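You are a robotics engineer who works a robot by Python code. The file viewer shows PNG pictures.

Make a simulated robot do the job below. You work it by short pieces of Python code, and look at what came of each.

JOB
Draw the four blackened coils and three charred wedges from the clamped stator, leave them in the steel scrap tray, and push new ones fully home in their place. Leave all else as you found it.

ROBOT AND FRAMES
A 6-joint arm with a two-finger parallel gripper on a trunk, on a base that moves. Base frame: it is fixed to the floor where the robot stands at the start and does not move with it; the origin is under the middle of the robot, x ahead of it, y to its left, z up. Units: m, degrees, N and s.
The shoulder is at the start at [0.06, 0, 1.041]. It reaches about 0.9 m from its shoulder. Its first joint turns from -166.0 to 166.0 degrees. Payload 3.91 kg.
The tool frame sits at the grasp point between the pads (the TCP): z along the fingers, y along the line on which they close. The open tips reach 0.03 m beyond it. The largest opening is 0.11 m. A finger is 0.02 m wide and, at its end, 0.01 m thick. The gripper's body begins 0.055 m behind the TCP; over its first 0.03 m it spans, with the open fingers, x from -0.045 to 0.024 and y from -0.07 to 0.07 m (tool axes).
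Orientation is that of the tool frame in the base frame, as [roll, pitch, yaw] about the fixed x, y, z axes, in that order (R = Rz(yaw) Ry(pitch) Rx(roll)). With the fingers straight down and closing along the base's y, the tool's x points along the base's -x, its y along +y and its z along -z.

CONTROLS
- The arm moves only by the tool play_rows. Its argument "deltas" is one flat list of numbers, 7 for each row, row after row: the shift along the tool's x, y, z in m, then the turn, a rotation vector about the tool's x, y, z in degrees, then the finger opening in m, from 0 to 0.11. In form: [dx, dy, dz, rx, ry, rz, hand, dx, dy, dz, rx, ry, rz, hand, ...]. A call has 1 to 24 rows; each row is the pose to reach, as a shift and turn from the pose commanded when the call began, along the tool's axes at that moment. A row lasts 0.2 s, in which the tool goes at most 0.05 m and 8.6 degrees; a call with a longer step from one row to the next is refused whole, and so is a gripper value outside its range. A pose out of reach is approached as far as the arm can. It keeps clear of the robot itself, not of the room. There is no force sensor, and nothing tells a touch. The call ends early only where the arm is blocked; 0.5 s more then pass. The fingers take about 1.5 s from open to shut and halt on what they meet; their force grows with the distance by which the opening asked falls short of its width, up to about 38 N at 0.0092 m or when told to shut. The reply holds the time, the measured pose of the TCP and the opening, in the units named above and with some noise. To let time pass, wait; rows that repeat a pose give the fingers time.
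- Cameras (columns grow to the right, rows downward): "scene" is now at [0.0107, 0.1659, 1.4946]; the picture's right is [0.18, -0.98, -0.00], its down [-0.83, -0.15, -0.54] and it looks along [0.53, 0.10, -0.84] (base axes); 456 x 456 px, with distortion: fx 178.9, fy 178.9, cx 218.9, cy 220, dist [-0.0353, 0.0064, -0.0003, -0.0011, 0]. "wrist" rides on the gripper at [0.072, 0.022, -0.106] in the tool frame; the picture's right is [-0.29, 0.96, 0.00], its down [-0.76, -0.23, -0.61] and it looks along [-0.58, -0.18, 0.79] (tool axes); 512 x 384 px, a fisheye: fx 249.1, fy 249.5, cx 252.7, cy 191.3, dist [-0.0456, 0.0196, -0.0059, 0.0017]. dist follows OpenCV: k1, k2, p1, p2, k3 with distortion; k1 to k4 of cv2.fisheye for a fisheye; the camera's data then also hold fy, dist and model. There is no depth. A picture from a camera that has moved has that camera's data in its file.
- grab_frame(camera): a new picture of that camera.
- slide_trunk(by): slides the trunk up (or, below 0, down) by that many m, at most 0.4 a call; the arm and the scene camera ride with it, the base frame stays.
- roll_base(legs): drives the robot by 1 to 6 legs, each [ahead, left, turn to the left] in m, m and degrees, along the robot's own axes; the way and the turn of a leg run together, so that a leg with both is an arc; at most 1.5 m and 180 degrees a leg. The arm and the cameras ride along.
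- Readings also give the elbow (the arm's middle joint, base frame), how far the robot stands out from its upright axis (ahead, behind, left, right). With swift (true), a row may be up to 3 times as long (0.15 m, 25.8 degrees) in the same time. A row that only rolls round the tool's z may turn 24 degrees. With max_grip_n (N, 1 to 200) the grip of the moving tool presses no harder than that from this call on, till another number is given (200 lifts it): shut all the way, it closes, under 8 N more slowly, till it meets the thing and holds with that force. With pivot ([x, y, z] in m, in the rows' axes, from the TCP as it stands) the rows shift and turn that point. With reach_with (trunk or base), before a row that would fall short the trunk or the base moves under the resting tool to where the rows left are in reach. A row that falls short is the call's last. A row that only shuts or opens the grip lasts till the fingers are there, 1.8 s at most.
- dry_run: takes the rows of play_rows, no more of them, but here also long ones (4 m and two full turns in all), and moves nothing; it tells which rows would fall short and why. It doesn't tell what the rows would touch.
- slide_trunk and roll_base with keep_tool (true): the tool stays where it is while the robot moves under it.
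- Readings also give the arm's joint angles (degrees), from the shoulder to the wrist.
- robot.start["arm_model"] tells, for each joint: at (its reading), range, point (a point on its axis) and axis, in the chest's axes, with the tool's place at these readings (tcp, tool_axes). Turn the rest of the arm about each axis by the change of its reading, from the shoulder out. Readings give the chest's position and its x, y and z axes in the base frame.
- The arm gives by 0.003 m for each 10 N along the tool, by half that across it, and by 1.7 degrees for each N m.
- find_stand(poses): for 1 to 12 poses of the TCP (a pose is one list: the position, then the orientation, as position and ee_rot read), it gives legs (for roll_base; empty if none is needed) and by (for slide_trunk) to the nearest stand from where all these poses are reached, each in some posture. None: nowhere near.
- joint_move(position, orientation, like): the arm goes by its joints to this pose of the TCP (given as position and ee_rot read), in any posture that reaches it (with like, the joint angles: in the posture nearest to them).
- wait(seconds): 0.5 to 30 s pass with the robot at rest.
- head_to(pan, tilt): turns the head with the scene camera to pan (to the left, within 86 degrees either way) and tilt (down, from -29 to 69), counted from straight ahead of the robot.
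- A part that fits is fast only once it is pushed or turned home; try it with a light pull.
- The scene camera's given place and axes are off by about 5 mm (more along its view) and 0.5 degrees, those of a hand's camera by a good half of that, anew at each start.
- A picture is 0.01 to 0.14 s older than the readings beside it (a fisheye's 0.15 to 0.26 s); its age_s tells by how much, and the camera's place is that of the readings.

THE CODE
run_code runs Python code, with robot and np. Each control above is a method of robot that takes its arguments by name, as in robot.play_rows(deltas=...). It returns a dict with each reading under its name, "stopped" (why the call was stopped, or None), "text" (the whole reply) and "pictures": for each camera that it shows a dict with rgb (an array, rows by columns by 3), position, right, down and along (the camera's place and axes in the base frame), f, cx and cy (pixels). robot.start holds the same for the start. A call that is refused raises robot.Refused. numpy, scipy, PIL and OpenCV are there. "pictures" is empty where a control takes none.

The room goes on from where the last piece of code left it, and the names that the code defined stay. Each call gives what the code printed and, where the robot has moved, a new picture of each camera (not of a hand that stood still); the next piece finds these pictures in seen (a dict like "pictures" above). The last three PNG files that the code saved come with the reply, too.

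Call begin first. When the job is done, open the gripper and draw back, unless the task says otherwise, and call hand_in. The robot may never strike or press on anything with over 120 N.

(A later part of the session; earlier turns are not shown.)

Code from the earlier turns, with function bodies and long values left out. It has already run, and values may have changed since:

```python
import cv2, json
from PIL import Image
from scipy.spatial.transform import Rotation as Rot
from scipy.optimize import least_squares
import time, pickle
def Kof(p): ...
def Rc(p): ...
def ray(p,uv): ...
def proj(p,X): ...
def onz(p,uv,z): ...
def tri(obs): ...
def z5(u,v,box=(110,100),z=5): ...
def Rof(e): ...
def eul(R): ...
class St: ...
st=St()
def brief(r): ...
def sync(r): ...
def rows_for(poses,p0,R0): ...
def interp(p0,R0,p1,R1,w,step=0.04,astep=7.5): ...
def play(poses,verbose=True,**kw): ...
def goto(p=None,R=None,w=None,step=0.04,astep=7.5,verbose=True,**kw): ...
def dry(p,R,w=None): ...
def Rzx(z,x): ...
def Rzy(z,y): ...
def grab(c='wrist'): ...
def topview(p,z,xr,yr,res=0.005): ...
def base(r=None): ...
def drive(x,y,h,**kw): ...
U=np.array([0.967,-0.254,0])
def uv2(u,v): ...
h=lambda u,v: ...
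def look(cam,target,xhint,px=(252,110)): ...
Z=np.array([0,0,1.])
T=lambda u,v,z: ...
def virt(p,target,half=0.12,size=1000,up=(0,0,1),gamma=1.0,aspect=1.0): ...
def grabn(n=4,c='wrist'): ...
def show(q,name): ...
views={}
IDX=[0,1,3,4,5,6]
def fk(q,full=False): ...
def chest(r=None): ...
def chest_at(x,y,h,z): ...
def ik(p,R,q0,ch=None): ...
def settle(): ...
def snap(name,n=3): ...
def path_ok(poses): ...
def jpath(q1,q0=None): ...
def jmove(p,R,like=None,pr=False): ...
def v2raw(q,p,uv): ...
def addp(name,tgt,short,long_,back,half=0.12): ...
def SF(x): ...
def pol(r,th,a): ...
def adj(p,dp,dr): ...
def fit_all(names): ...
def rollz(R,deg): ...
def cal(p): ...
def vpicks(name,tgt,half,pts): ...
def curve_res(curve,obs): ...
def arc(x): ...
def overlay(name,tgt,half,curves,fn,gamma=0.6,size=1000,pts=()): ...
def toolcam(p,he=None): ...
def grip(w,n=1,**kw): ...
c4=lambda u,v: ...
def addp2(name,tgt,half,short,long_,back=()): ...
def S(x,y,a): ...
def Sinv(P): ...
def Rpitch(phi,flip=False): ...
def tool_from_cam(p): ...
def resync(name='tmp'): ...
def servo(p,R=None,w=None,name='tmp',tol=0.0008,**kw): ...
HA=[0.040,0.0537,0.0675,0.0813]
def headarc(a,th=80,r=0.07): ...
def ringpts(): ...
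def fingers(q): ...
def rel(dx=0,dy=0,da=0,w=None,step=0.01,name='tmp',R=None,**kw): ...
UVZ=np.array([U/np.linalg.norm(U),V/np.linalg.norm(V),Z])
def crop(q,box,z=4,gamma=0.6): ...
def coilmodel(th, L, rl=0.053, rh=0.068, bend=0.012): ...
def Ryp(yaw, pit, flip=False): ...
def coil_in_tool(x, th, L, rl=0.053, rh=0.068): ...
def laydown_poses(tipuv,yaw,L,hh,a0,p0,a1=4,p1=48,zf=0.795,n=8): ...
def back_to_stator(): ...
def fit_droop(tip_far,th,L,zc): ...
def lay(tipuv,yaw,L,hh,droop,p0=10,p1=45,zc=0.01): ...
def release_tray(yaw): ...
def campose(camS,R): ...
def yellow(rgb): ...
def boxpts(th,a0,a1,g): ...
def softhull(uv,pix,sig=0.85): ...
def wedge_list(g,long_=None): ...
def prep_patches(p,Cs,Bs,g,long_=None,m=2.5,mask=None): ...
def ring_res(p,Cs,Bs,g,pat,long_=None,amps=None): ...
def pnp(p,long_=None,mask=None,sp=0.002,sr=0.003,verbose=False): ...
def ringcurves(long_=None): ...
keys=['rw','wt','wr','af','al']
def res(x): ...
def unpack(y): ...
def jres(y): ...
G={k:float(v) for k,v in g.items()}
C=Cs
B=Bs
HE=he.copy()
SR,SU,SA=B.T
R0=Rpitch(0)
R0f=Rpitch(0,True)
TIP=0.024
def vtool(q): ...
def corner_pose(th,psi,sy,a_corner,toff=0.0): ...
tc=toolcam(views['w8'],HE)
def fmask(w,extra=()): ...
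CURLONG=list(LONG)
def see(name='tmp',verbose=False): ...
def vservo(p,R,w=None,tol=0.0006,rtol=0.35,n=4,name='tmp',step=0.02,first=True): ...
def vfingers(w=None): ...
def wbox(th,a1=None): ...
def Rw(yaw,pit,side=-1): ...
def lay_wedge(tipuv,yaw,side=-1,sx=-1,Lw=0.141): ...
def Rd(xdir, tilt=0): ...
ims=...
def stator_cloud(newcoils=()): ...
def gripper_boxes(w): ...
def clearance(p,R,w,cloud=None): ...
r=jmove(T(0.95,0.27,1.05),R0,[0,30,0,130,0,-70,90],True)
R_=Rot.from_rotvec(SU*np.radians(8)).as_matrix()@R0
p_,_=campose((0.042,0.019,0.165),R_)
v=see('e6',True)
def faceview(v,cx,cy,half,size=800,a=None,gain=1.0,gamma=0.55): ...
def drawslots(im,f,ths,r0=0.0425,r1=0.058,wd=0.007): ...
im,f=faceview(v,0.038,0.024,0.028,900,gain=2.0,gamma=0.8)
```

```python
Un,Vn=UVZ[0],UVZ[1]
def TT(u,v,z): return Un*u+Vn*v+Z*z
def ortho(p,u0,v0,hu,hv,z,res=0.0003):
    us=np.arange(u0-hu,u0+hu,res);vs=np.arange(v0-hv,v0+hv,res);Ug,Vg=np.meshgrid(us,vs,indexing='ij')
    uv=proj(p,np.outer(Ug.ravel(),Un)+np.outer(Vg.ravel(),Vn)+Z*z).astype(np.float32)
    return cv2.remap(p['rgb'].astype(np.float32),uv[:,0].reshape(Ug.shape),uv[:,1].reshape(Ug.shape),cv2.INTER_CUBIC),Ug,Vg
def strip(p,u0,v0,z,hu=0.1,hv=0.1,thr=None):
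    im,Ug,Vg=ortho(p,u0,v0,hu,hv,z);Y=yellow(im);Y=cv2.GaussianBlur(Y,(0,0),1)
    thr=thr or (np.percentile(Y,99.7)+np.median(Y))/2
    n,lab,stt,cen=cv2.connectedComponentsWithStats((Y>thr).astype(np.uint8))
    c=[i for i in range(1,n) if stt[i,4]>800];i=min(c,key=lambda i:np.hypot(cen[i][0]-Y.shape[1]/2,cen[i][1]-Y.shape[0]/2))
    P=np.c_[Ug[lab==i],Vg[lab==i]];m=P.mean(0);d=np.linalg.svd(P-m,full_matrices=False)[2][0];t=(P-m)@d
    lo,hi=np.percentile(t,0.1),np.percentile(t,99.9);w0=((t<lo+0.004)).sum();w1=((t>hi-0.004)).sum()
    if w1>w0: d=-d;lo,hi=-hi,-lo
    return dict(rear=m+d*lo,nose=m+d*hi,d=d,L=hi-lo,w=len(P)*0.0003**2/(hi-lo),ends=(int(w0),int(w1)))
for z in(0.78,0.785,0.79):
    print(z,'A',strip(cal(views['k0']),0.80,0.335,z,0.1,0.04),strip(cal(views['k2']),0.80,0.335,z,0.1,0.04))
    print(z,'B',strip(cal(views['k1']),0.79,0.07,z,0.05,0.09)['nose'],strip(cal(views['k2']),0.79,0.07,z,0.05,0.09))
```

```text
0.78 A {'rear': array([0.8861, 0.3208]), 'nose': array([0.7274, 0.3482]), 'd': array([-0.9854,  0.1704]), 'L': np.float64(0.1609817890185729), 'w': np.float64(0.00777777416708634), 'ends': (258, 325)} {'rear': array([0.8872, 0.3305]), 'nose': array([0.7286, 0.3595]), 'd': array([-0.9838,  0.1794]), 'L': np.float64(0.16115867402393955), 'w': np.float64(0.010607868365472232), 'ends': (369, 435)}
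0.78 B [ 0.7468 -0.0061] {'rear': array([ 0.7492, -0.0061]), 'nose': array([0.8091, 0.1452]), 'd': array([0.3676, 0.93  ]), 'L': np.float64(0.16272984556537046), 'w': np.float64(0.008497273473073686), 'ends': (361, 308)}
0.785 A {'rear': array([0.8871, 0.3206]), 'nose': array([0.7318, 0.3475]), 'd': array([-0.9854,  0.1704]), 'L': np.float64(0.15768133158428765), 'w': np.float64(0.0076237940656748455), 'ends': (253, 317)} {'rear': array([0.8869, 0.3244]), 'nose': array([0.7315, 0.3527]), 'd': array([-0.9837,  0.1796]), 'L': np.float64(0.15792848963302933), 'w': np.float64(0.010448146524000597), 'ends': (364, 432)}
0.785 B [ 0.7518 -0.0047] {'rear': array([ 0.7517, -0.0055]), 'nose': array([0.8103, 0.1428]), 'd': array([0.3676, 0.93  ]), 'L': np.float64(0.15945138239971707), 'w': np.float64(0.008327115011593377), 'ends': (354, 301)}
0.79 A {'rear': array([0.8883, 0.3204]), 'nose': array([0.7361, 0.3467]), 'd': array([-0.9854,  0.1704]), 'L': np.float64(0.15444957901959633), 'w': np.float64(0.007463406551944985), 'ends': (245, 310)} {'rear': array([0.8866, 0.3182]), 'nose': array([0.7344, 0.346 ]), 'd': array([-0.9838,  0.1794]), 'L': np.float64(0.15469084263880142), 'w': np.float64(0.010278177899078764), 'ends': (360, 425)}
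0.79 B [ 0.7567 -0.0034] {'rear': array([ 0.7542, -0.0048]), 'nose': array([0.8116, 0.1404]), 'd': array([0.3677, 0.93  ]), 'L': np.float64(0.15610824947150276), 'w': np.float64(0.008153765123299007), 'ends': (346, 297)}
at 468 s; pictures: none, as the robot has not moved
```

```python
PHI=35.
def wedge_tool(Pg,d,up,phi=None):
    # Pg: point where the lowest pad corner goes, d: toward the nose, up: thickness direction
    ph=np.radians(PHI if phi is None else phi);z=d*np.cos(ph)-up*np.sin(ph);R=Rzx(z,up)
    return Pg-R@np.array([-0.01,0,TIP]),R
dA=-0.985*Un+0.172*Vn;dA/=np.linalg.norm(dA)
pA,RA=wedge_tool(TT(0.8507,0.3267,0.787),dA,Z)
def iks(p,R,ch,neg=True):
    out=set()
    for j6 in(-160,-60,60,160):
        for j4 in(-60,60):
            q_,e=ik(p,R,[0,50,0,90,j4,-30 if neg else 30,j6],ch)
            if e<0.002 and (q_[5]<0)==neg: out.add(tuple(int(x) for x in q_[IDX]))
    return out
for bu,bv,bz in((1.44,0.24,1.14),(1.44,0.10,1.14),(1.44,0.38,1.14),(1.44,0.38,1.05)):
    ch=chest_at(*uv2(bu,bv),165,bz);print(bu,bv,bz,'pick',iks(pA,RA,ch))
    for th in(67.5,37.5,-67.5):
        er=B@pol(1,th,0)
        for a in(0.042,0.2):
            p_,R_=wedge_tool(C+er*0.043+SA*a,-SA,er);print('   ',th,a,iks(p_,R_,ch),clearance(p_,R_,0.007) if bv==0.24 and a<0.1 else '')
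```

```text
1.44 0.24 1.14 pick set()
    67.5 0.042 {(19, 67, 76, -64, -58, -76)} [35 65 94  6 16  6  5]
    67.5 0.2 {(27, 60, 106, -63, -71, -96)} 
    37.5 0.042 {(12, 56, 83, -62, -35, -97)} [ 49  79 113   6  16   6  16]
    37.5 0.2 {(18, 45, 113, -50, -49, -119)} 
    -67.5 0.042 {(-20, 68, 74, 66, -58, 74)} [35 65 98  6  5  6 16]
    -67.5 0.2 {(-29, 60, 104, 66, -71, 94)} 
1.44 0.1 1.14 pick set()
    67.5 0.042 {(32, 73, 60, -81, -63, -62)} 
    67.5 0.2 {(43, 63, 89, -83, -73, -82)} 
    37.5 0.042 {(27, 61, 71, -84, -43, -82)} 
    37.5 0.2 {(38, 50, 100, -77, -52, -104)} 
    -67.5 0.042 {(-4, 65, 81, 47, -53, 85)} 
    -67.5 0.2 {(-6, 59, 112, 41, -71, 103)} 
1.44 0.38 1.14 pick set()
    67.5 0.042 {(2, 65, 82, -44, -53, -86)} 
    67.5 0.2 {(4, 59, 113, -37, -71, -104)} 
    37.5 0.042 {(-4, 55, 85, -36, -28, -112)} 
    37.5 0.2 {(-6, 45, 116, -20, -46, -130)} 
    -67.5 0.042 {(-33, 74, 58, 83, -64, 61)} 
    -67.5 0.2 {(-45, 64, 87, 85, -73, 80)} 
1.44 0.38 1.05 pick {(-13, 60, 104, 29, -41, 170)}
    67.5 0.042 {(2, 53, 85, -50, -47, -78)} 
    67.5 0.2 {(4, 42, 117, -41, -61, -95)} 
    37.5 0.042 {(-4, 44, 85, -53, -20, -93)} 
    37.5 0.2 {(-6, 28, 116, -28, -31, -119)} 
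    -67.5 0.042 {(-33, 63, 62, 86, -64, 53)} 
    -67.5 0.2 {(-45, 51, 91, 88, -73, 71)}
at 468 s; pictures: none, as the robot has not moved
```

```python
goto(st.p+SA*0.12,step=0.03,verbose=False);goto(T(0.98,0.30,1.05),R0,w=0.02,verbose=False)
r=drive(*uv2(1.42,0.50),165);r=robot.slide_trunk(by=0.07,keep_tool=True);sync(r);resync();print(chest())
P_=[(T(0.93,0.36,1.0),rollz(Ryp(10,20),50)),(pA+Z*0.10,RA),(pA+Z*0.03,RA),(pA,RA)]
if path_ok(P_):
    for x in P_[:3]: goto(*x,step=0.025,verbose=False)
    q=snap('k3');print(brief(st.last))
    def hov(q,z=0.788):
        v=cal(q);tp,tR=vtool(v);cn=tp+tR@np.array([-0.01,0,TIP]);print('corner',UVZ@cn,'z dir',UVZ@tR[:,2],'y dir',UVZ@tR[:,1]);return v,cn,tR
    v,cn,tR=hov(q)
    Image.fromarray(crop(q,(100,0,400,260),3,0.8)).save('a.png')
```

```text
t=472.6 pos=[1.0732 0.2921 1.0531] rot=[  89.6    0.  -105.5] w=0.0203 j=[17.6, 22.8, 0.0, 136.7, -18.4, -71.1, 96.2] stop=None [  1.4999   0.112  164.7   ]
(array([1.5001, 0.1131, 1.097 ]), array([[-0.9649, -0.2626, -0.0006],
       [ 0.2626, -0.9649, -0.0001],
       [-0.0005, -0.0002,  1.    ]]))
[-34.6  39.6   0.  120.8  51.5 -56.7 123.8]
[-31.   52.3   0.  102.4  58.9 -38.3 153.5]
[-31.   63.6   0.   98.8  51.6 -42.6 163.1]
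[-31.   68.4   0.   96.5  49.5 -44.2 166. ]
min |j5| 38.3
t=480.5 pos=[0.9161 0.0939 0.8345] rot=[179.5 -55.3 155.5] w=0.0203 j=[-30.9, 64.3, 0.0, 98.4, 51.6, -43.1, 163.2] stop=None
corner [0.8487 0.327  0.8132] z dir [-0.8083  0.1478 -0.5699] y dir [0.1765 0.9843 0.0049]
at 480 s; pictures: scene, wrist, a.png
```

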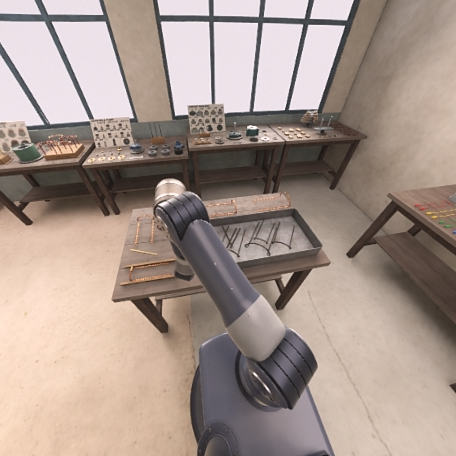

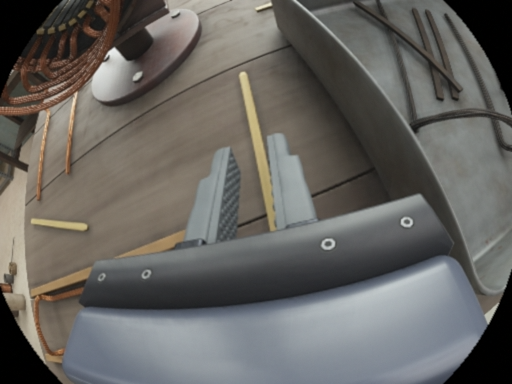

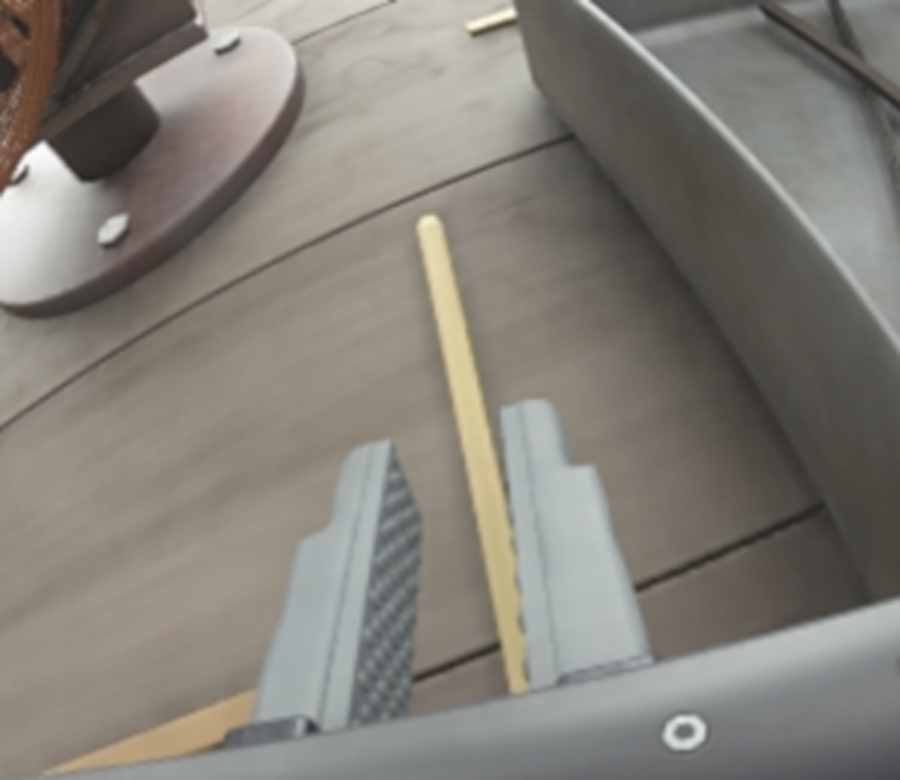

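```python
def nosepx(q,guess,rad=14):
    # tip of a yellow strip that comes up from below in the picture
    z=4;x0,y0=int(guess[0]-rad),int(guess[1]-rad);Y=yellow(q['rgb'][y0:y0+3*rad,x0:x0+2*rad+8])
    Y=cv2.resize(Y,None,fx=z,fy=z,interpolation=cv2.INTER_CUBIC);thr=(np.percentile(Y,97)+np.median(Y))/2
    n,lab,stt,cen=cv2.connectedComponentsWithStats((Y>thr).astype(np.uint8));i=1+np.argmax(stt[1:,4])
    yy,xx=np.nonzero(lab==i);P=np.c_[(xx+.5)/z-.5+x0,(yy+.5)/z-.5+y0];P=P[P[:,1]<P[:,1].min()+rad*1.4]
    rows=np.unique(P[:,1]);cx=np.array([P[P[:,1]==r_,0].mean() for r_ in rows]);k=np.polyfit(rows[12:],cx[12:],1);yt=rows[0]
    return np.array([np.polyval(k,yt),yt]),k[0]
n_,k_=nosepx(q,(243,73));print(n_,UVZ@onz(v,n_,0.788),UVZ@onz(v,(272,228),0.788))
for dz in(-0.016,-0.005,-0.003,-0.002,-0.002):
    goto(st.p+Z*dz,step=0.006,verbose=False);q=snap('k4',2);v=cal(q);tp,tR=vtool(v);cn=tp+tR@np.array([-0.01,0,TIP])
    n_,k_=nosepx(q,n_+[0,-5]);print('cmd z',round((st.p+st.R@[-0.01,0,TIP])[2],4),'corner',UVZ@cn,'read',round((q['rp']+q['rR']@[-0.01,0,TIP])[2],4),n_.round(2),UVZ@onz(v,n_,0.788),q['q'])
Image.fromarray(crop(q,(150,20,350,250),3,0.8)).save('a.png')
```

```text
[241.8683  71.375 ] [0.7385 0.347  0.788 ] [0.8822 0.3197 0.788 ]
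cmd z 0.801 corner [0.8475 0.3261 0.7989] read 0.7988 [238.07  60.88] [0.7369 0.3465 0.788 ] [-31.0, 66.6, 0.0, 97.3, 50.6, -43.9, 164.7]
cmd z 0.796 corner [0.8483 0.325  0.7944] read 0.794 [236.42  57.12] [0.7371 0.3454 0.788 ] [-31.0, 67.3, 0.0, 97.0, 50.3, -44.2, 165.1]
cmd z 0.793 corner [0.8491 0.3261 0.7903] read 0.7914 [235.    54.12] [0.738  0.3462 0.788 ] [-31.0, 67.9, 0.0, 96.8, 50.0, -44.4, 165.5]
cmd z 0.791 corner [0.8475 0.3265 0.7895] read 0.7883 [234.45  53.12] [0.7356 0.3467 0.788 ] [-31.0, 68.2, 0.0, 96.6, 49.9, -44.5, 165.6]
cmd z 0.789 corner [0.8493 0.3262 0.7872] read 0.7876 [234.11  52.62] [0.7393 0.3463 0.788 ] [-31.0, 68.3, 0.0, 96.5, 49.8, -44.5, 165.7]
at 487 s; pictures: scene, wrist, a.png
```

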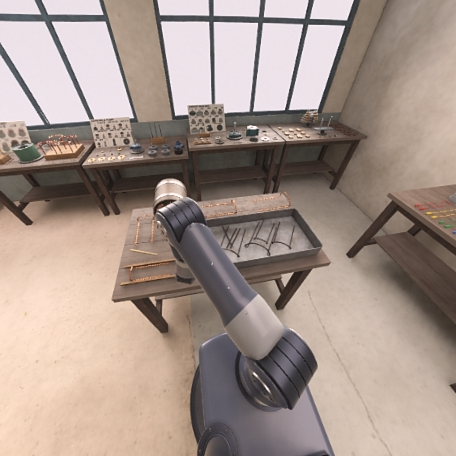

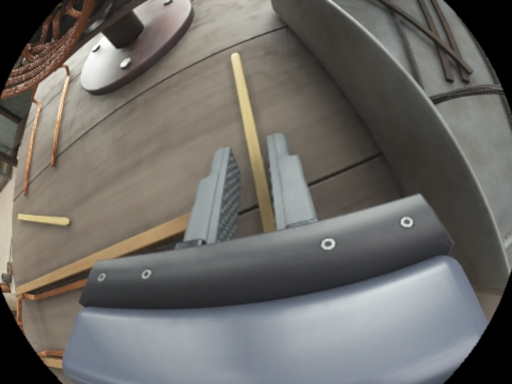

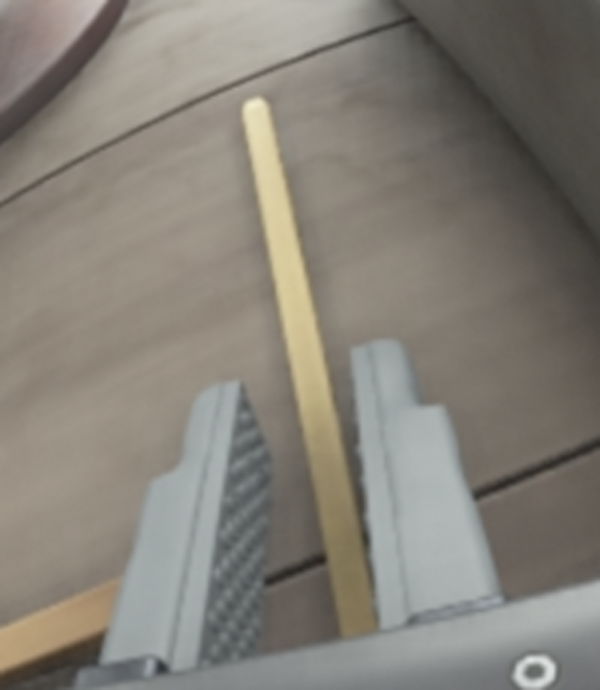

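```python
goto(st.p-Z*0.0015,step=0.006,verbose=False);q=snap('k4',2);print(nosepx(q,n_),q['rp'],q['q'])
grip(0.0,2);q=snap('k5',3);n5,k5=nosepx(q,n_);print(n5,k5)
goto(st.p+Z*0.03,step=0.006,verbose=False);q=snap('k6',3);n6,k6=nosepx(q,n_);print(n6,k6,q['w'])
Image.fromarray(np.hstack([crop(views[k],(170,20,330,250),3,0.8) for k in('k5','k6')])).save('a.png')
```

```text
(array([233.263,  51.125]), np.float64(0.20448559342326167)) [0.9173 0.0934 0.8073] [-31.0, 68.6, 0.0, 96.5, 49.7, -44.7, 165.9]
width 0.0057
[232.9445  51.125 ] 0.20907494612499192
[233.0978  51.375 ] 0.20805730704764996 0.0057
at 491 s; pictures: scene, wrist, a.png
```

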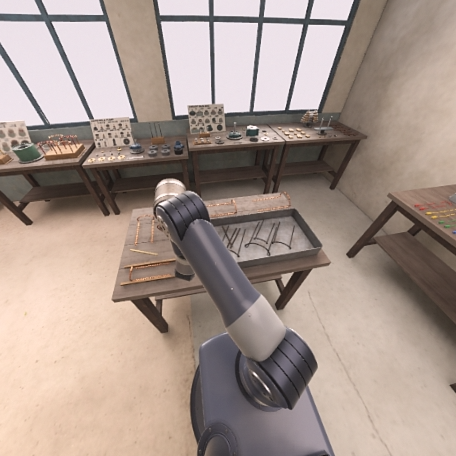

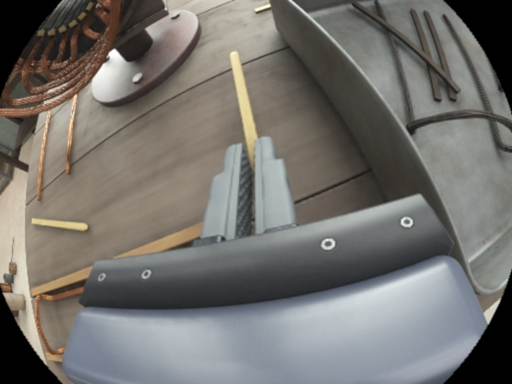

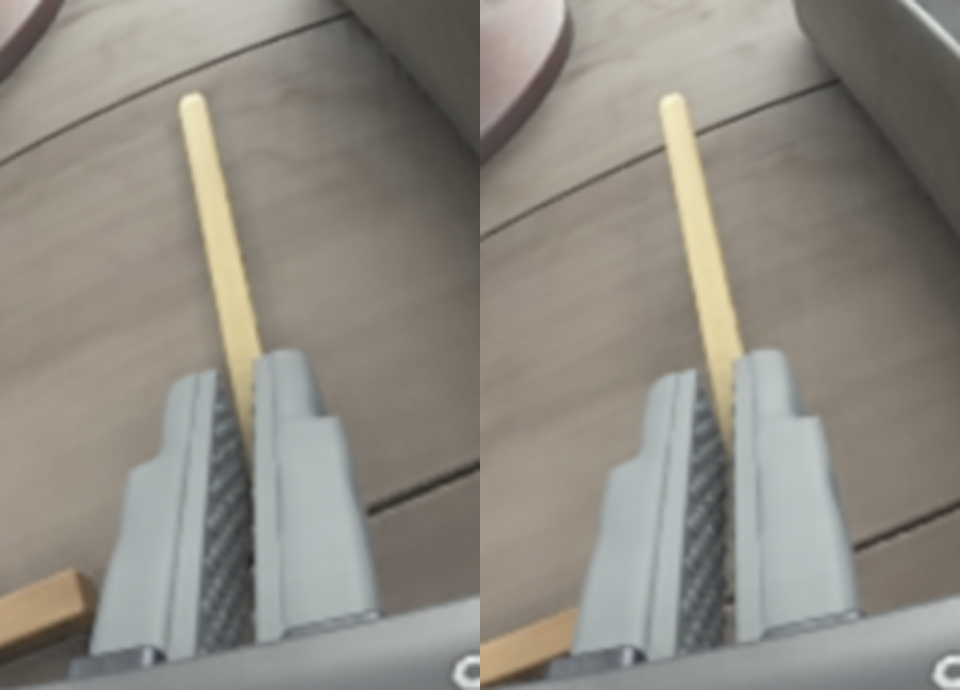

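```python
v=cal(views['k5']);tp,tR=vtool(v);Nw=onz(v,n5,0.789);print('corner',UVZ@(tp+tR@[-0.01,0,TIP]),'nose',UVZ@Nw,'tool',tR.T@(Nw-tp),'pitch',np.degrees(np.arcsin(-tR[2,2])))
dT=np.array([np.sin(np.radians(35)),0,np.cos(np.radians(35))]);uT=np.array([dT[2],0,-dT[0]]);cT=np.array([-0.01,0,TIP])
def nose_tool(npx,D):
    # silhouette tip lies 1 mm above the centre line, at distance D along the wedge from the pad corner
    r_=ray(tc,npx);t=(D-(tc['position']-cT)@dT)/(r_@dT);P=tc['position']+r_*t-uT*0.001
    d=P-(cT+uT*0.0018);return P,d/np.linalg.norm(d)
for D in(0.110,0.113,0.116): 
    P,d=nose_tool(n6,D);print(D,P,(P-cT)@uT,np.degrees(np.arctan2(d[0],d[2])),np.degrees(d[1]))
goto(st.p+Z*0.10+Un*0.04,step=0.02,verbose=False)
goto(T(1.0,0.40,1.02),rollz(Ryp(0,10),0),step=0.025,verbose=False)
r=drive(*uv2(1.46,0.30),165);resync()
q=snap('k6');print(nosepx(q,n6),q['w'])
```

```text
corner [0.8483 0.326  0.7846] nose [0.7404 0.3454 0.789 ] tool [0.0562 0.0002 0.1115] pitch 34.805978714953824
0.11 [0.0551 0.0002 0.1127] 0.0024653310851232113 35.34654725726215 0.10022459651339809
0.113 [ 0.0549 -0.0002  0.1165] 5.16486022434439e-05 34.11358261981096 -0.09049869200158453
0.116 [ 0.0546 -0.0005  0.1204] -0.0023620338806363533 32.945131683678554 -0.2712026395478017
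t=498.0 pos=[ 1.0565 -0.0603  1.0175] rot=[  99.9    0.1 -104.7] w=0.0057 j=[-27.8, 41.4, 0.0, 140.3, 27.2, -81.6, 91.4] stop=None [  1.4878  -0.0758 164.9   ]
(array([233.4473,  50.875 ]), np.float64(0.1982201293000237)) 0.0057
at 499 s; pictures: scene, wrist
```

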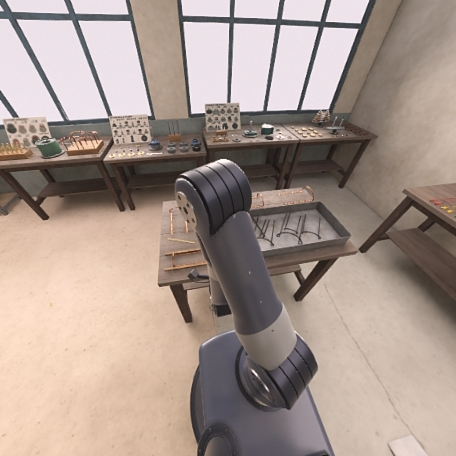

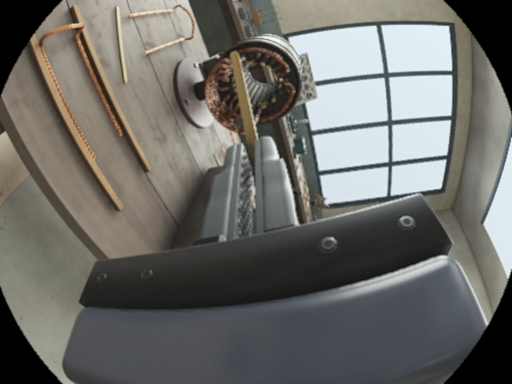

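```python
WN,WD=nose_tool(n6,0.1115);print(WN,WD)
def wpose(th,a,dr=0.,dt=0.):
    er=B@pol(1,th,0);et=B@pol(1,th+90,0)
    A=Rzx(WD,uT);Bm=Rzx(-SA,er);R=Bm@A.T
    return C+er*(G['rw']+dr)+et*dt+SA*a-R@WN,R
def wedge_extra(): return [(proj(tc,np.array([WN+WD*0.002-WD*t for t in np.linspace(0,0.11,12)])),13)]
def nose_now(th):
    L=Sinv(st.vp+st.vR@WN);d=B.T@st.vR@WD;er=pol(1,th,0);et=pol(1,th+90,0)
    print('  nose dr %.2f dt %.2f a %.2f  tilt r %.2f t %.2f'%((L@er-G['rw'])*1e3,L@et*1e3,L[2]*1e3,np.degrees(d@er),np.degrees(d@et)))
def slotcurves(th):
    er=pol(1,th,0);et=pol(1,th+90,0);out=[]
    for r0,r1,wd in((0.0425,0.0472,0.004),(0.0472,0.059,0.0035)):
        out.append(np.array([C+B@(er*r+et*t+[0,0,G['af']]) for r,t in((r0,-wd),(r0,wd),(r1,wd),(r1,-wd),(r0,-wd))]))
    return out
EXTRA=wedge_extra();TH=67.5
p_,R_=wpose(TH,0.04,0.001)
P_=[(T(1.02,0.30,1.03),rollz(R0,-60)),(p_+SA*0.10,R_),(p_,R_)]
for p1,R1 in P_: print(Sinv(p1+R1@WN))
if path_ok(P_):
    goto(*P_[0],verbose=False);goto(*P_[1],verbose=False);goto(p_+SA*0.06,R_,verbose=False);st.off[:]=0;st.offR=np.eye(3)
    v=vservo(p_+SA*0.05,R_,n=2,tol=0.001);v=vservo(p_,R_,tol=0.0008);nose_now(TH)
    overlay(v,C+B@pol(0.04,TH,0.01),0.05,ringcurves(CURLONG)+slotcurves(TH),'a.png',size=900,pts=[st.vp+st.vR@WN]);
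```

```text
[0.055  0.     0.1146] [0.5696 0.0001 0.8219]
[0.0366 0.0371 0.2202]
[0.0424 0.0175 0.14  ]
[0.0424 0.0175 0.04  ]
[   1.6   49.9    0.   139.9   -1.3 -100.4   30.4]
[ 21.6  51.    0.  117.9 -56.4 -72.  -99.3]
[ 16.3  54.6   0.  100.5 -55.7 -62.9 -87.8]
min |j5| 62.9
  vs err [ 0.82 -0.89  1.13] [ 0.49 -0.18 -0.12]
  vs err [ 0.19 -0.02 -0.63] [-0.29  0.38 -0.09]
  vs err [-0.6  -1.05 -0.64] [-0.1  -0.19 -0.26]
  vs err [ 0.32 -0.23  1.03] [-0.08 -0.32  0.07]
  vs err [ 0.85  0.61 -0.75] [0.12 0.27 0.09]
  vs err [-1.57 -1.33  0.14] [ 0.32 -0.02  0.03]
  nose dr 2.66 dt -0.02 a 39.91  tilt r -0.14 t 0.28
at 515 s; pictures: scene, wrist, a.png
```

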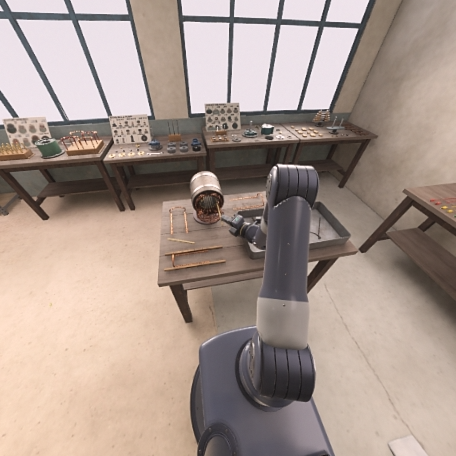

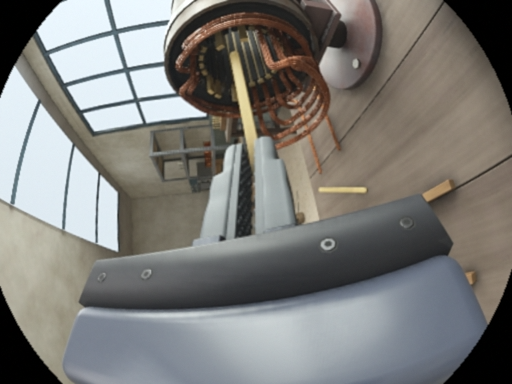

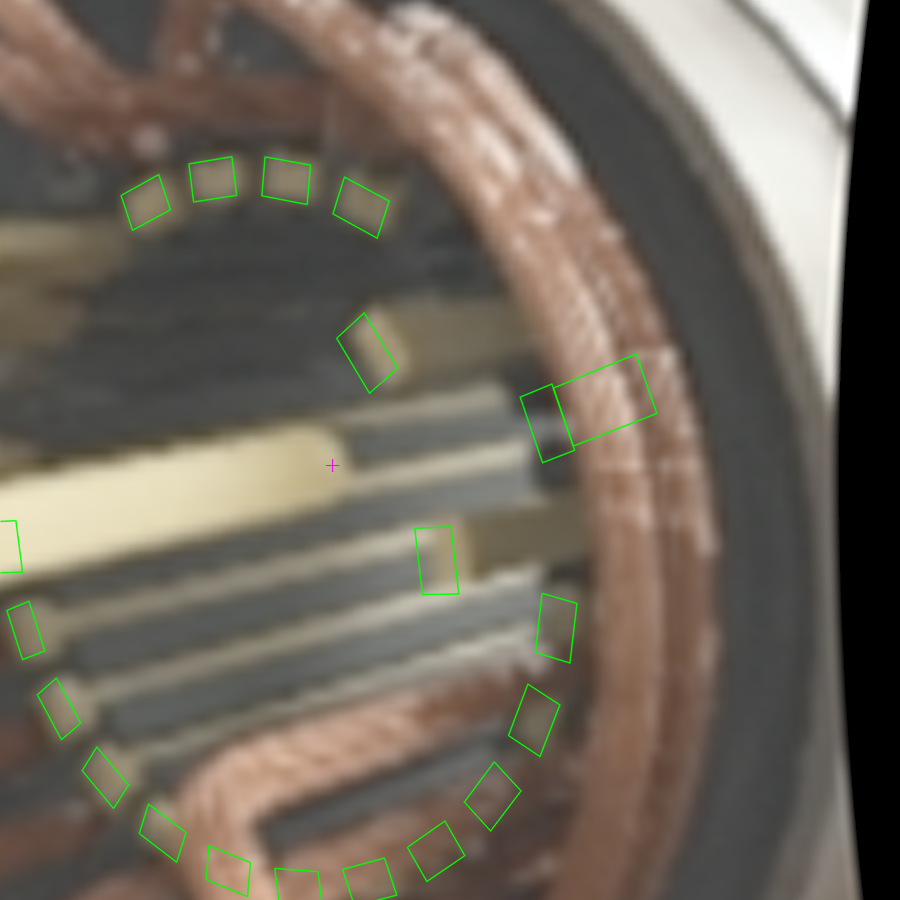

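```python
def wstep(th,dr=0.,dt=0.,da=0.,step=0.004,look=True):
    goto(st.p+B@(pol(1,th,0)*dr+pol(1,th+90,0)*dt)+SA*da,step=step,verbose=False)
    if look:
        v=see();nose_now(th);print('     read-cmd',np.round(B.T@(v['rp']-st.p)*1e3,1),'w',v['w']);return v
def nose_state(th):
    L=Sinv(st.vp+st.vR@WN);return np.array([L@pol(1,th,0)-G['rw'],L@pol(1,th+90,0),L[2]])
def wservo(th,dr,a,n=4,tol=(0.0005,0.00025)):
    for i in range(n):
        e=np.array([dr,0,a])-nose_state(th)
        # error along the line of sight is poorly seen: weight it by half
        ry=B.T@(st.vp+st.vR@WN-st.v['position']);ry/=np.linalg.norm(ry);ry=np.array([ry@pol(1,th,0),ry@pol(1,th+90,0),ry[2]])
        ea=e@ry;ep=e-ea*ry
        if np.hypot(ep[0],ep[2])<tol[0] and abs(ep[1])<tol[1] and abs(ea)<0.0015: break
        wstep(th,*(ep+ry*ea*(1 if abs(ea)>0.004 else 0.5)))
wstep(TH,-0.0008,0,-0.025,0.008)
wservo(TH,0.001,0.003)
overlay(st.v,C+B@pol(0.045,TH,0.005),0.025,ringcurves(CURLONG)+slotcurves(TH),'a.png',size=800,pts=[st.vp+st.vR@WN]);
```

```text
nose dr 1.77 dt 1.11 a 14.83  tilt r 0.06 t 0.30
     read-cmd [ 1.   2.2 -0.1] w 0.0057
  nose dr 0.54 dt 0.24 a 2.34  tilt r -0.09 t 0.19
     read-cmd [ 2.6  1.1 -1.6] w 0.0057
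  nose dr 0.56 dt 0.28 a 2.44  tilt r -0.09 t 0.26
     read-cmd [ 2.5  0.6 -2. ] w 0.0057
  nose dr 0.79 dt 0.10 a 2.60  tilt r -0.10 t 0.25
     read-cmd [ 1.6  0.8 -0.4] w 0.0057
at 519 s; pictures: scene, wrist, a.png
```

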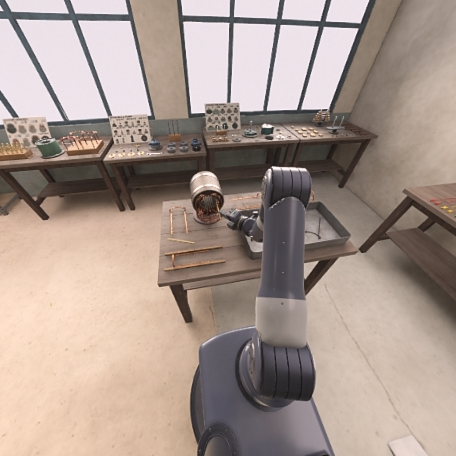

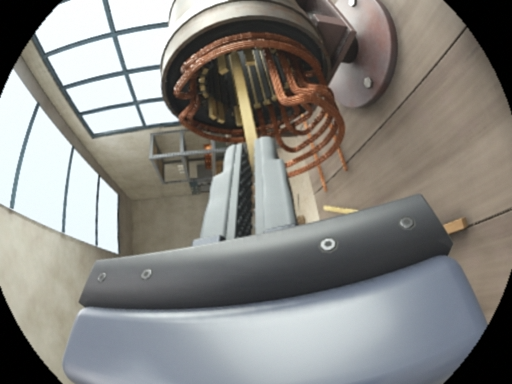

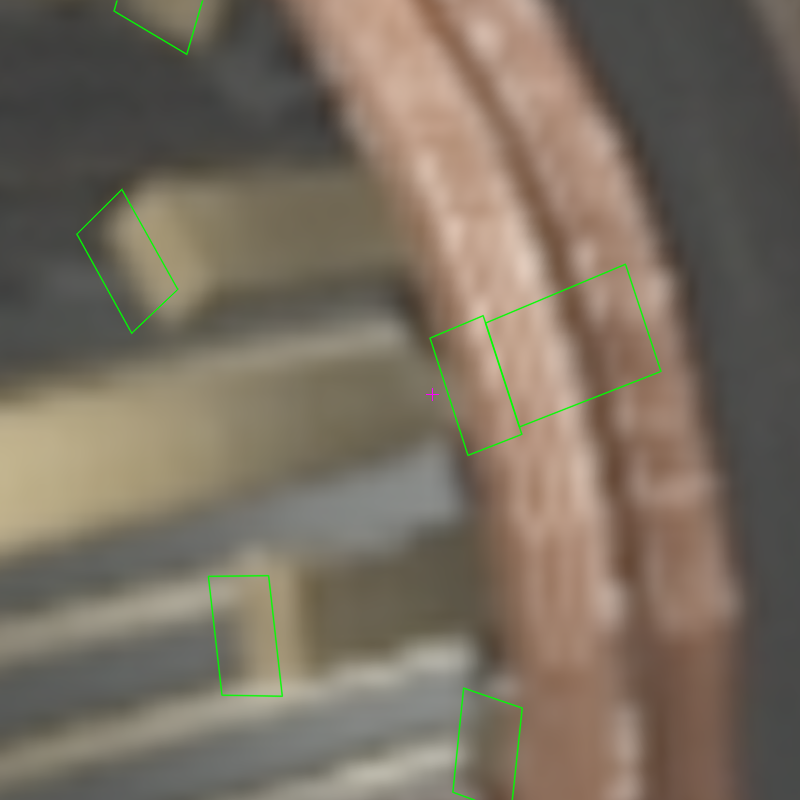

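```python
def coppermask(rgb):
    r,g,b=[rgb[...,i].astype(np.float32) for i in range(3)]
    m=((r-g)>0.9*(g-b)+3)&((r-g)>10)
    return cv2.dilate(m.astype(np.uint8),np.ones((3,3),np.uint8))
def prep_patches(p,Cs,Bs,g,long_=None,m=2.5,mask=None):
    Y=yellow(p['rgb']);W=wedge_list(g,long_);H,Wd=Y.shape;pat=[];M=coppermask(p['rgb'])
    if mask is not None: M=M|mask
    for t,a0,a1 in W:
        uv=proj(p,boxpts(t,a0,a1,g)@Bs.T+Cs);lo=np.floor(uv.min(0)-m-1).astype(int);hi=np.ceil(uv.max(0)+m+1).astype(int)
        lo=np.maximum(lo,1);hi=np.minimum(hi,[Wd-2,H-2])
        if (hi<=lo).any(): pat.append(None);continue
        xx,yy=np.meshgrid(np.arange(lo[0],hi[0]+1),np.arange(lo[1],hi[1]+1));pix=np.c_[xx.ravel(),yy.ravel()].astype(float)
        pix=pix[softhull(uv,pix,m/1.8)>0.035]
        ok=M[pix[:,1].astype(int),pix[:,0].astype(int)]==0;e=softhull(uv[1::2],pix)
        if (e*ok).sum()<0.6*e.sum() or e.sum()<4: pat.append(None);continue
        pix=pix[ok];pat.append((pix,Y[pix[:,1].astype(int),pix[:,0].astype(int)]))
    return pat
from scipy.optimize import nnls
def ring_res(p,Cs,Bs,g,pat,long_=None,amps=None):
    W=wedge_list(g,long_);UV=proj(p,np.concatenate([boxpts(t,a0,a1,g) for t,a0,a1 in W])@Bs.T+Cs).reshape(len(W),8,2);out=[]
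    for i,pt in enumerate(pat):
        if pt is None: continue
        pix,y=pt;nb=[j for j in range(len(W)) if j!=i and abs((W[j][0]-W[i][0]+180)%360-180)<16]
        e=softhull(UV[i][1::2],pix);hl=np.maximum(softhull(UV[i],pix)-e,0)
        A=np.stack([e,hl,np.ones(len(y))]+[softhull(UV[j],pix) for j in nb],1)
        Rg=np.diag([1e-3,0.05,3.]+[0.3]*len(nb));k=1.0 if W[i][2]<0.01 else 0.3;v=np.zeros(A.shape[1]);v[:2]=[0.7,-1];Rg=Rg+k*np.outer(v,v)
        c=np.linalg.solve(A.T@A+Rg,A.T@y);c[:2]=np.maximum(c[:2],0)
        if amps is not None: amps.append((int(W[i][0]),round(c[0]),round(c[1])))
        out.append((A@c-y)/3.0)
    return np.concatenate(out)
v=see('i0',True);nose_now(TH)
overlay(st.v,S(0.005,0.0,0.005),0.055,ringcurves(CURLONG)+slotcurves(TH),'a.png',size=1000,pts=[st.vp+st.vR@WN]);
```

```text
pnp [0.42 2.98 4.11 6.97 3.04 1.48] rms 0.48 [(-22, 14, 10), (-7, 22, 13), (7, 20, 10), (22, 17, 3), (232, 18, 13), (247, 15, 11), (-52, 25, 9), (-37, 28, 15), (52, 27, 15), (82, 22, 5)]
  nose dr -0.15 dt 0.13 a 3.87  tilt r 0.56 t 0.44
at 520 s; pictures: scene, wrist, a.png
```

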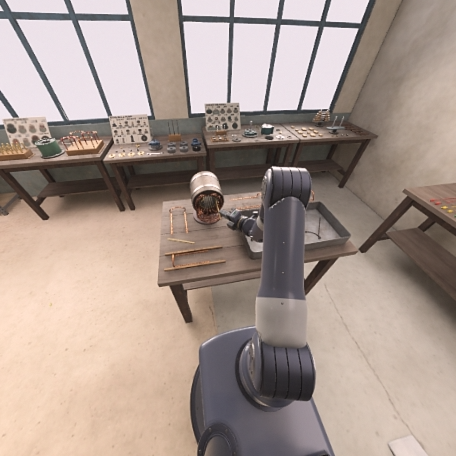

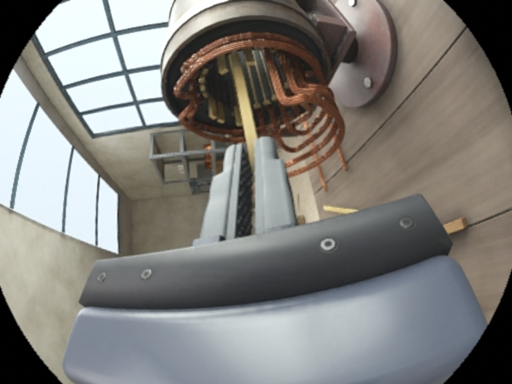

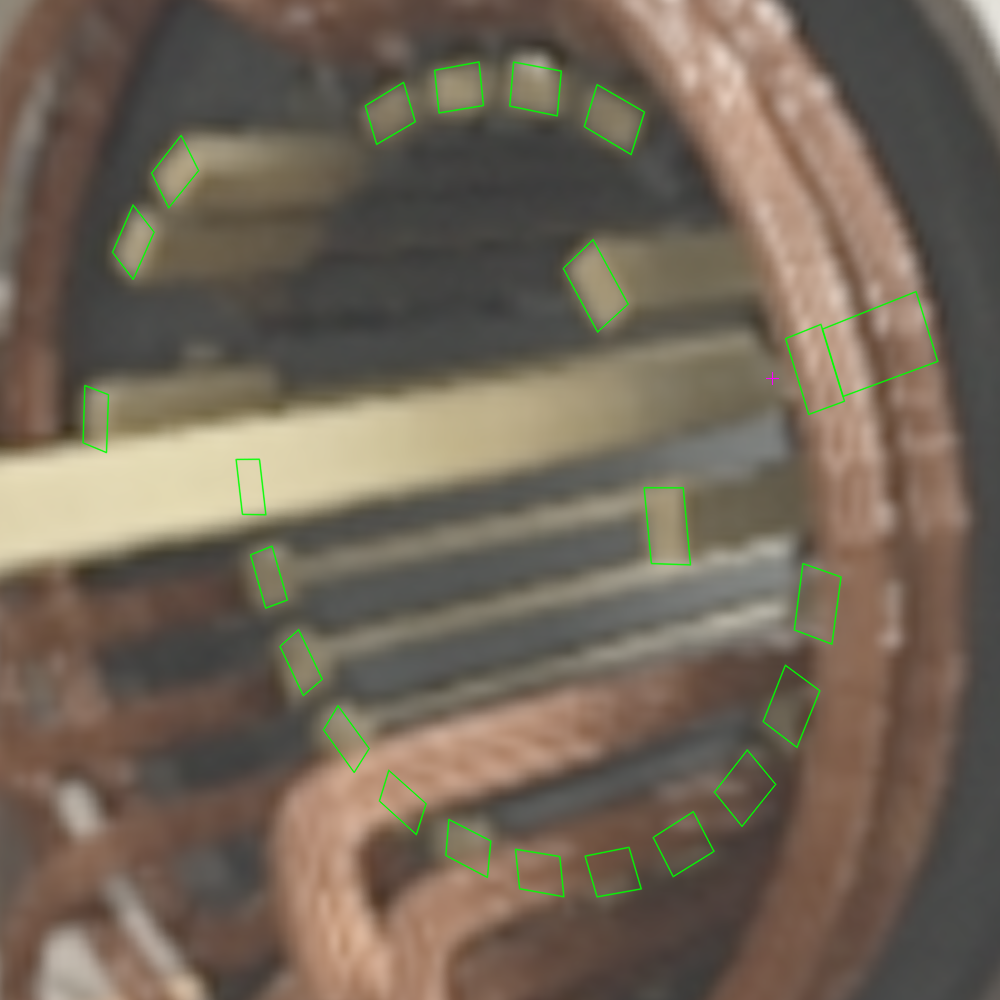

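```python
names=['e0','e1','e2','e3','e4','e5','e6','i0','g0','g2','s0']
MK={n:fmask(views[n].get('w',0.11),EXTRA if n=='i0' else ()) for n in names}
PQ={n:pnp(views[n],None,MK[n]) for n in names}
pats={n:prep_patches(PQ[n],C,B,G,None,2.5,MK[n]) for n in names}
Cold=C.copy();Bold=B.copy()
E0=[]
for n in names:
    a_,b_=cal(views[n]),PQ[n];E0.append(np.r_[Rc(a_).T@(b_['position']-a_['position']),Rot.from_matrix(Rc(a_).T@Rc(b_)).as_rotvec()])
y0=np.r_[[G[k] for k in keys],np.zeros(6),HE,np.ravel(E0)]*1e3
t0=time.time();o=least_squares(jres,y0,loss='soft_l1',max_nfev=8,xtol=1e-4);print(time.time()-t0)
g,Cs,Bs,he,E=unpack(o.x);print({k:round(float(x)*1e3,2) for k,x in g.items()},Bold.T@(Cs-Cold),np.degrees(o.x[8:11]*1e-3),he,HE);print(E*1e3)
```

```text
60.165436029434204
{'rw': 45.14, 'wt': 7.16, 'wr': 4.88, 'af': -4.22, 'al': 21.74} [ 0.     -0.0002 -0.0025] [ 0.1329 -0.0138 -0.0447] [-0.0005  0.0002  0.003  -0.0041  0.0008  0.0026] [-0.0008  0.0002  0.0021 -0.0073  0.0013  0.0022]
[[ 0.3675 -0.0635  0.0166  0.517  -1.9728  0.9271]
 [ 0.2739  0.2374  0.9013 -0.0221  1.5492  1.7071]
 [-0.0232 -0.0471 -1.5469 -1.2758 -0.2693 -0.8784]
 [-0.6151 -2.26    0.7377 -3.5891 -0.5223 -0.8507]
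 [ 0.2489  1.1655  0.6449  7.6445 -3.1144  1.5315]
 [-0.2849 -0.5027 -0.623  -0.3679  1.2148  1.9853]
 [ 0.1925  0.4448  1.1759  1.1519 -1.6951 -3.6747]
 [-0.0285 -0.628   2.5132 -0.4641  3.7047 -0.8709]
 [-1.0885  0.7611 -0.3336  0.4138 -0.4912  1.6457]
 [-0.0688  0.0883 -0.6098 -2.7545  0.8545 -1.1748]
 [ 0.715   0.0083 -4.5919 -0.3113  1.2192 -0.3197]]
at 520 s; pictures: none, as the robot has not moved
```

```python
G={k:float(x) for k,x in g.items()};C=Cs;B=Bs;HE=he.copy();SR,SU,SA=B.T;R0=Rpitch(0);R0f=Rpitch(0,True)
HA=[a+0.003 for a in HA]
tc=toolcam(views['w8'],HE);of=least_squares(res,[0,0,0.03,0.01,0]);print('finger',of.x)
cT=np.array([of.x[0]-0.01,of.x[1],of.x[2]]);TIP=float(of.x[2])
v=cal(views['k5']);tp,tR=vtool(v);print('corner',UVZ@(tp+tR@cT),'nose',UVZ@onz(v,n5,0.789))
for D in(0.110,0.112,0.114): 
    P,d=nose_tool(n6,D);print(D,P,(P-cT)@uT)
WN,WD=nose_tool(n6,0.1115);EXTRA=wedge_extra()
see();nose_now(TH);wservo(TH,0.0008,0.001)
```

```text
finger [-0.0002  0.0005  0.025   0.0098  0.0011]
corner [0.8477 0.3265 0.7839] nose [0.7402 0.3457 0.789 ]
0.11 [0.0552 0.0004 0.1135] 0.002821910437888014
0.112 [0.0551 0.0002 0.116 ] 0.0012230375902764943
0.114 [ 0.0549 -0.0001  0.1186] -0.0003758352573350574
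  nose dr 0.23 dt 0.02 a 3.18  tilt r 0.32 t 0.05
  nose dr 2.19 dt -0.39 a 2.44  tilt r 0.23 t 0.01
     read-cmd [ 0.7  2.4 -0.5] w 0.0057
  nose dr 0.71 dt 0.06 a 0.81  tilt r 0.35 t -0.02
     read-cmd [ 1.4  2.8 -0.6] w 0.0057
at 522 s; pictures: scene, wrist
```

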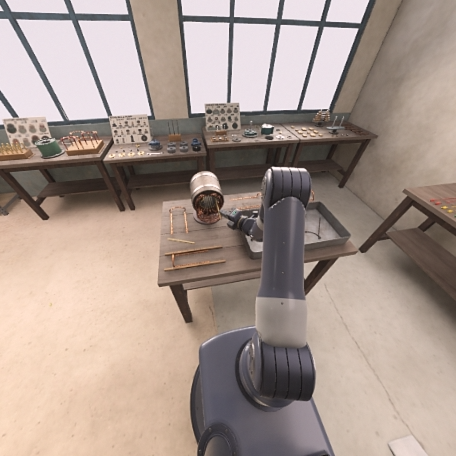

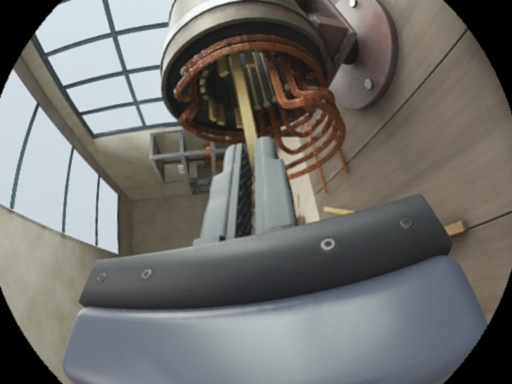

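```python
for i in range(4):
    a0=nose_state(TH)[2];v=wstep(TH,0,0,-0.004,0.002)
overlay(st.v,C+B@pol(0.045,TH,0.01),0.04,ringcurves(CURLONG)+slotcurves(TH),'a.png',size=700,pts=[st.vp+st.vR@WN]);
```

```text
nose dr 0.31 dt -0.13 a -2.19  tilt r 0.44 t 0.02
     read-cmd [ 1.2  1.9 -1.2] w 0.0057
  nose dr -0.36 dt 0.91 a -6.47  tilt r 0.41 t 0.21
     read-cmd [1.  1.  0.1] w 0.0057
  nose dr -0.84 dt -0.07 a -11.11  tilt r 0.47 t -0.09
     read-cmd [-0.7  1.2  0.5] w 0.0057
  nose dr -1.24 dt 0.23 a -15.21  tilt r 0.51 t -0.12
     read-cmd [0.4 0.6 0.1] w 0.0057
at 527 s; pictures: scene, wrist, a.png
```

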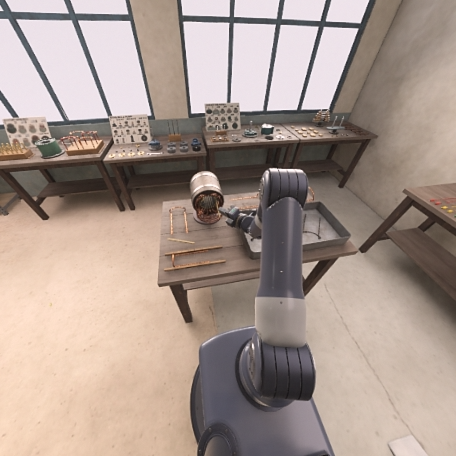

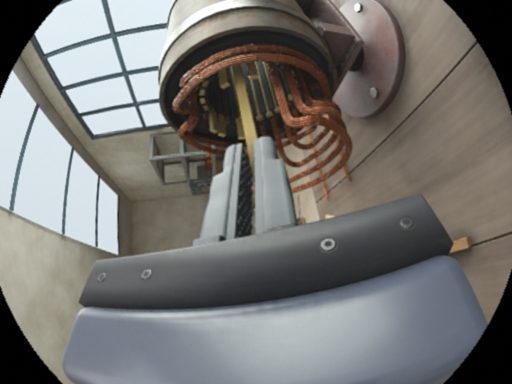

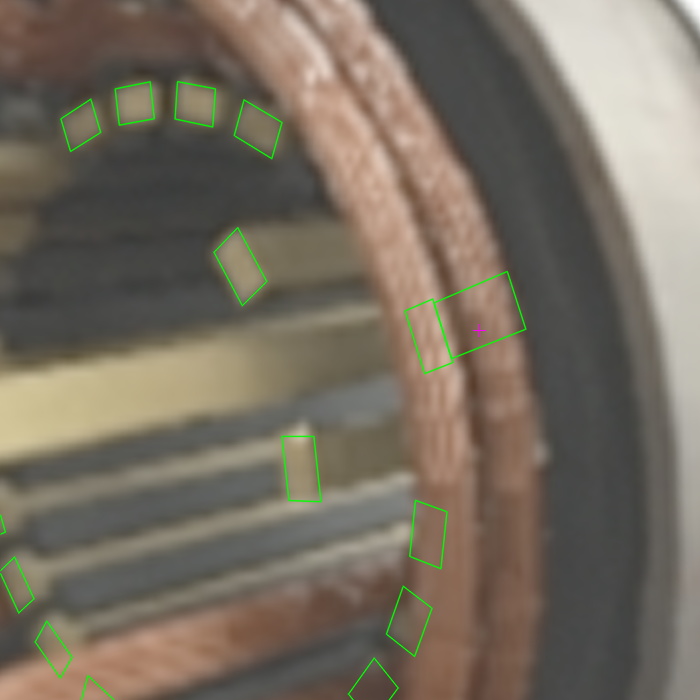

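```python
def grip_state(th):
    L=Sinv(st.vp+st.vR@(cT+uT*0.0018));return np.array([L@pol(1,th,0)-G['rw'],L@pol(1,th+90,0),L[2]])
def wpush(th,a_end,stp=0.01):
    while True:
        gs=grip_state(th);rem=gs[2]-a_end
        if rem<0.002: break
        d=min(stp,rem);wstep(th,np.clip(-gs[0]*0.6,-.0012,.0012),np.clip(-gs[1]*0.6,-.0008,.0008),-d,0.003)
        g2=grip_state(th);print('     grip',np.round(g2*1e3,1),'lag',round((g2[2]-(gs[2]-d))*1e3,1))
        if not st.ok or g2[2]-(gs[2]-d)>0.004: print('JAM');return False
    return True
ok=wpush(TH,0.045)
print(clearance(st.vp,st.vR,0.007))
overlay(st.v,C+B@pol(0.045,TH,0.02),0.05,ringcurves(CURLONG),'a.png',size=700);
```

```text
nose dr 1.33 dt -0.21 a -22.44  tilt r 0.32 t -0.09
     read-cmd [0.6 1.5 1.1] w 0.0057
     grip [ 0.7 -0.  89.1] lag 2.8
  nose dr 0.18 dt -0.13 a -34.09  tilt r 0.35 t -0.20
     read-cmd [-0.5  1.6  0.6] w 0.0057
     grip [-0.5  0.3 77.4] lag -1.7
  nose dr 2.34 dt 0.02 a -42.84  tilt r 0.50 t -0.07
     read-cmd [ 1.   1.1 -0.1] w 0.0057
     grip [ 1.4  0.2 68.7] lag 1.3
  nose dr 2.41 dt -1.01 a -52.44  tilt r 0.49 t -0.43
     read-cmd [0.8 2.3 0.1] w 0.0057
     grip [ 1.5 -0.2 59.1] lag 0.4
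  nose dr 2.06 dt -0.75 a -63.56  tilt r 0.40 t -0.38
     read-cmd [2.9 2.1 1.2] w 0.0057
     grip [ 1.3  0.  47.9] lag -1.1
  nose dr 2.01 dt -0.25 a -64.98  tilt r 0.50 t 0.02
     read-cmd [3.4 2.3 2.6] w 0.0057
     grip [ 1.  -0.3 46.5] lag 1.5
[38 68 96  8 21  9  7]
at 537 s; pictures: scene, wrist, a.png
```

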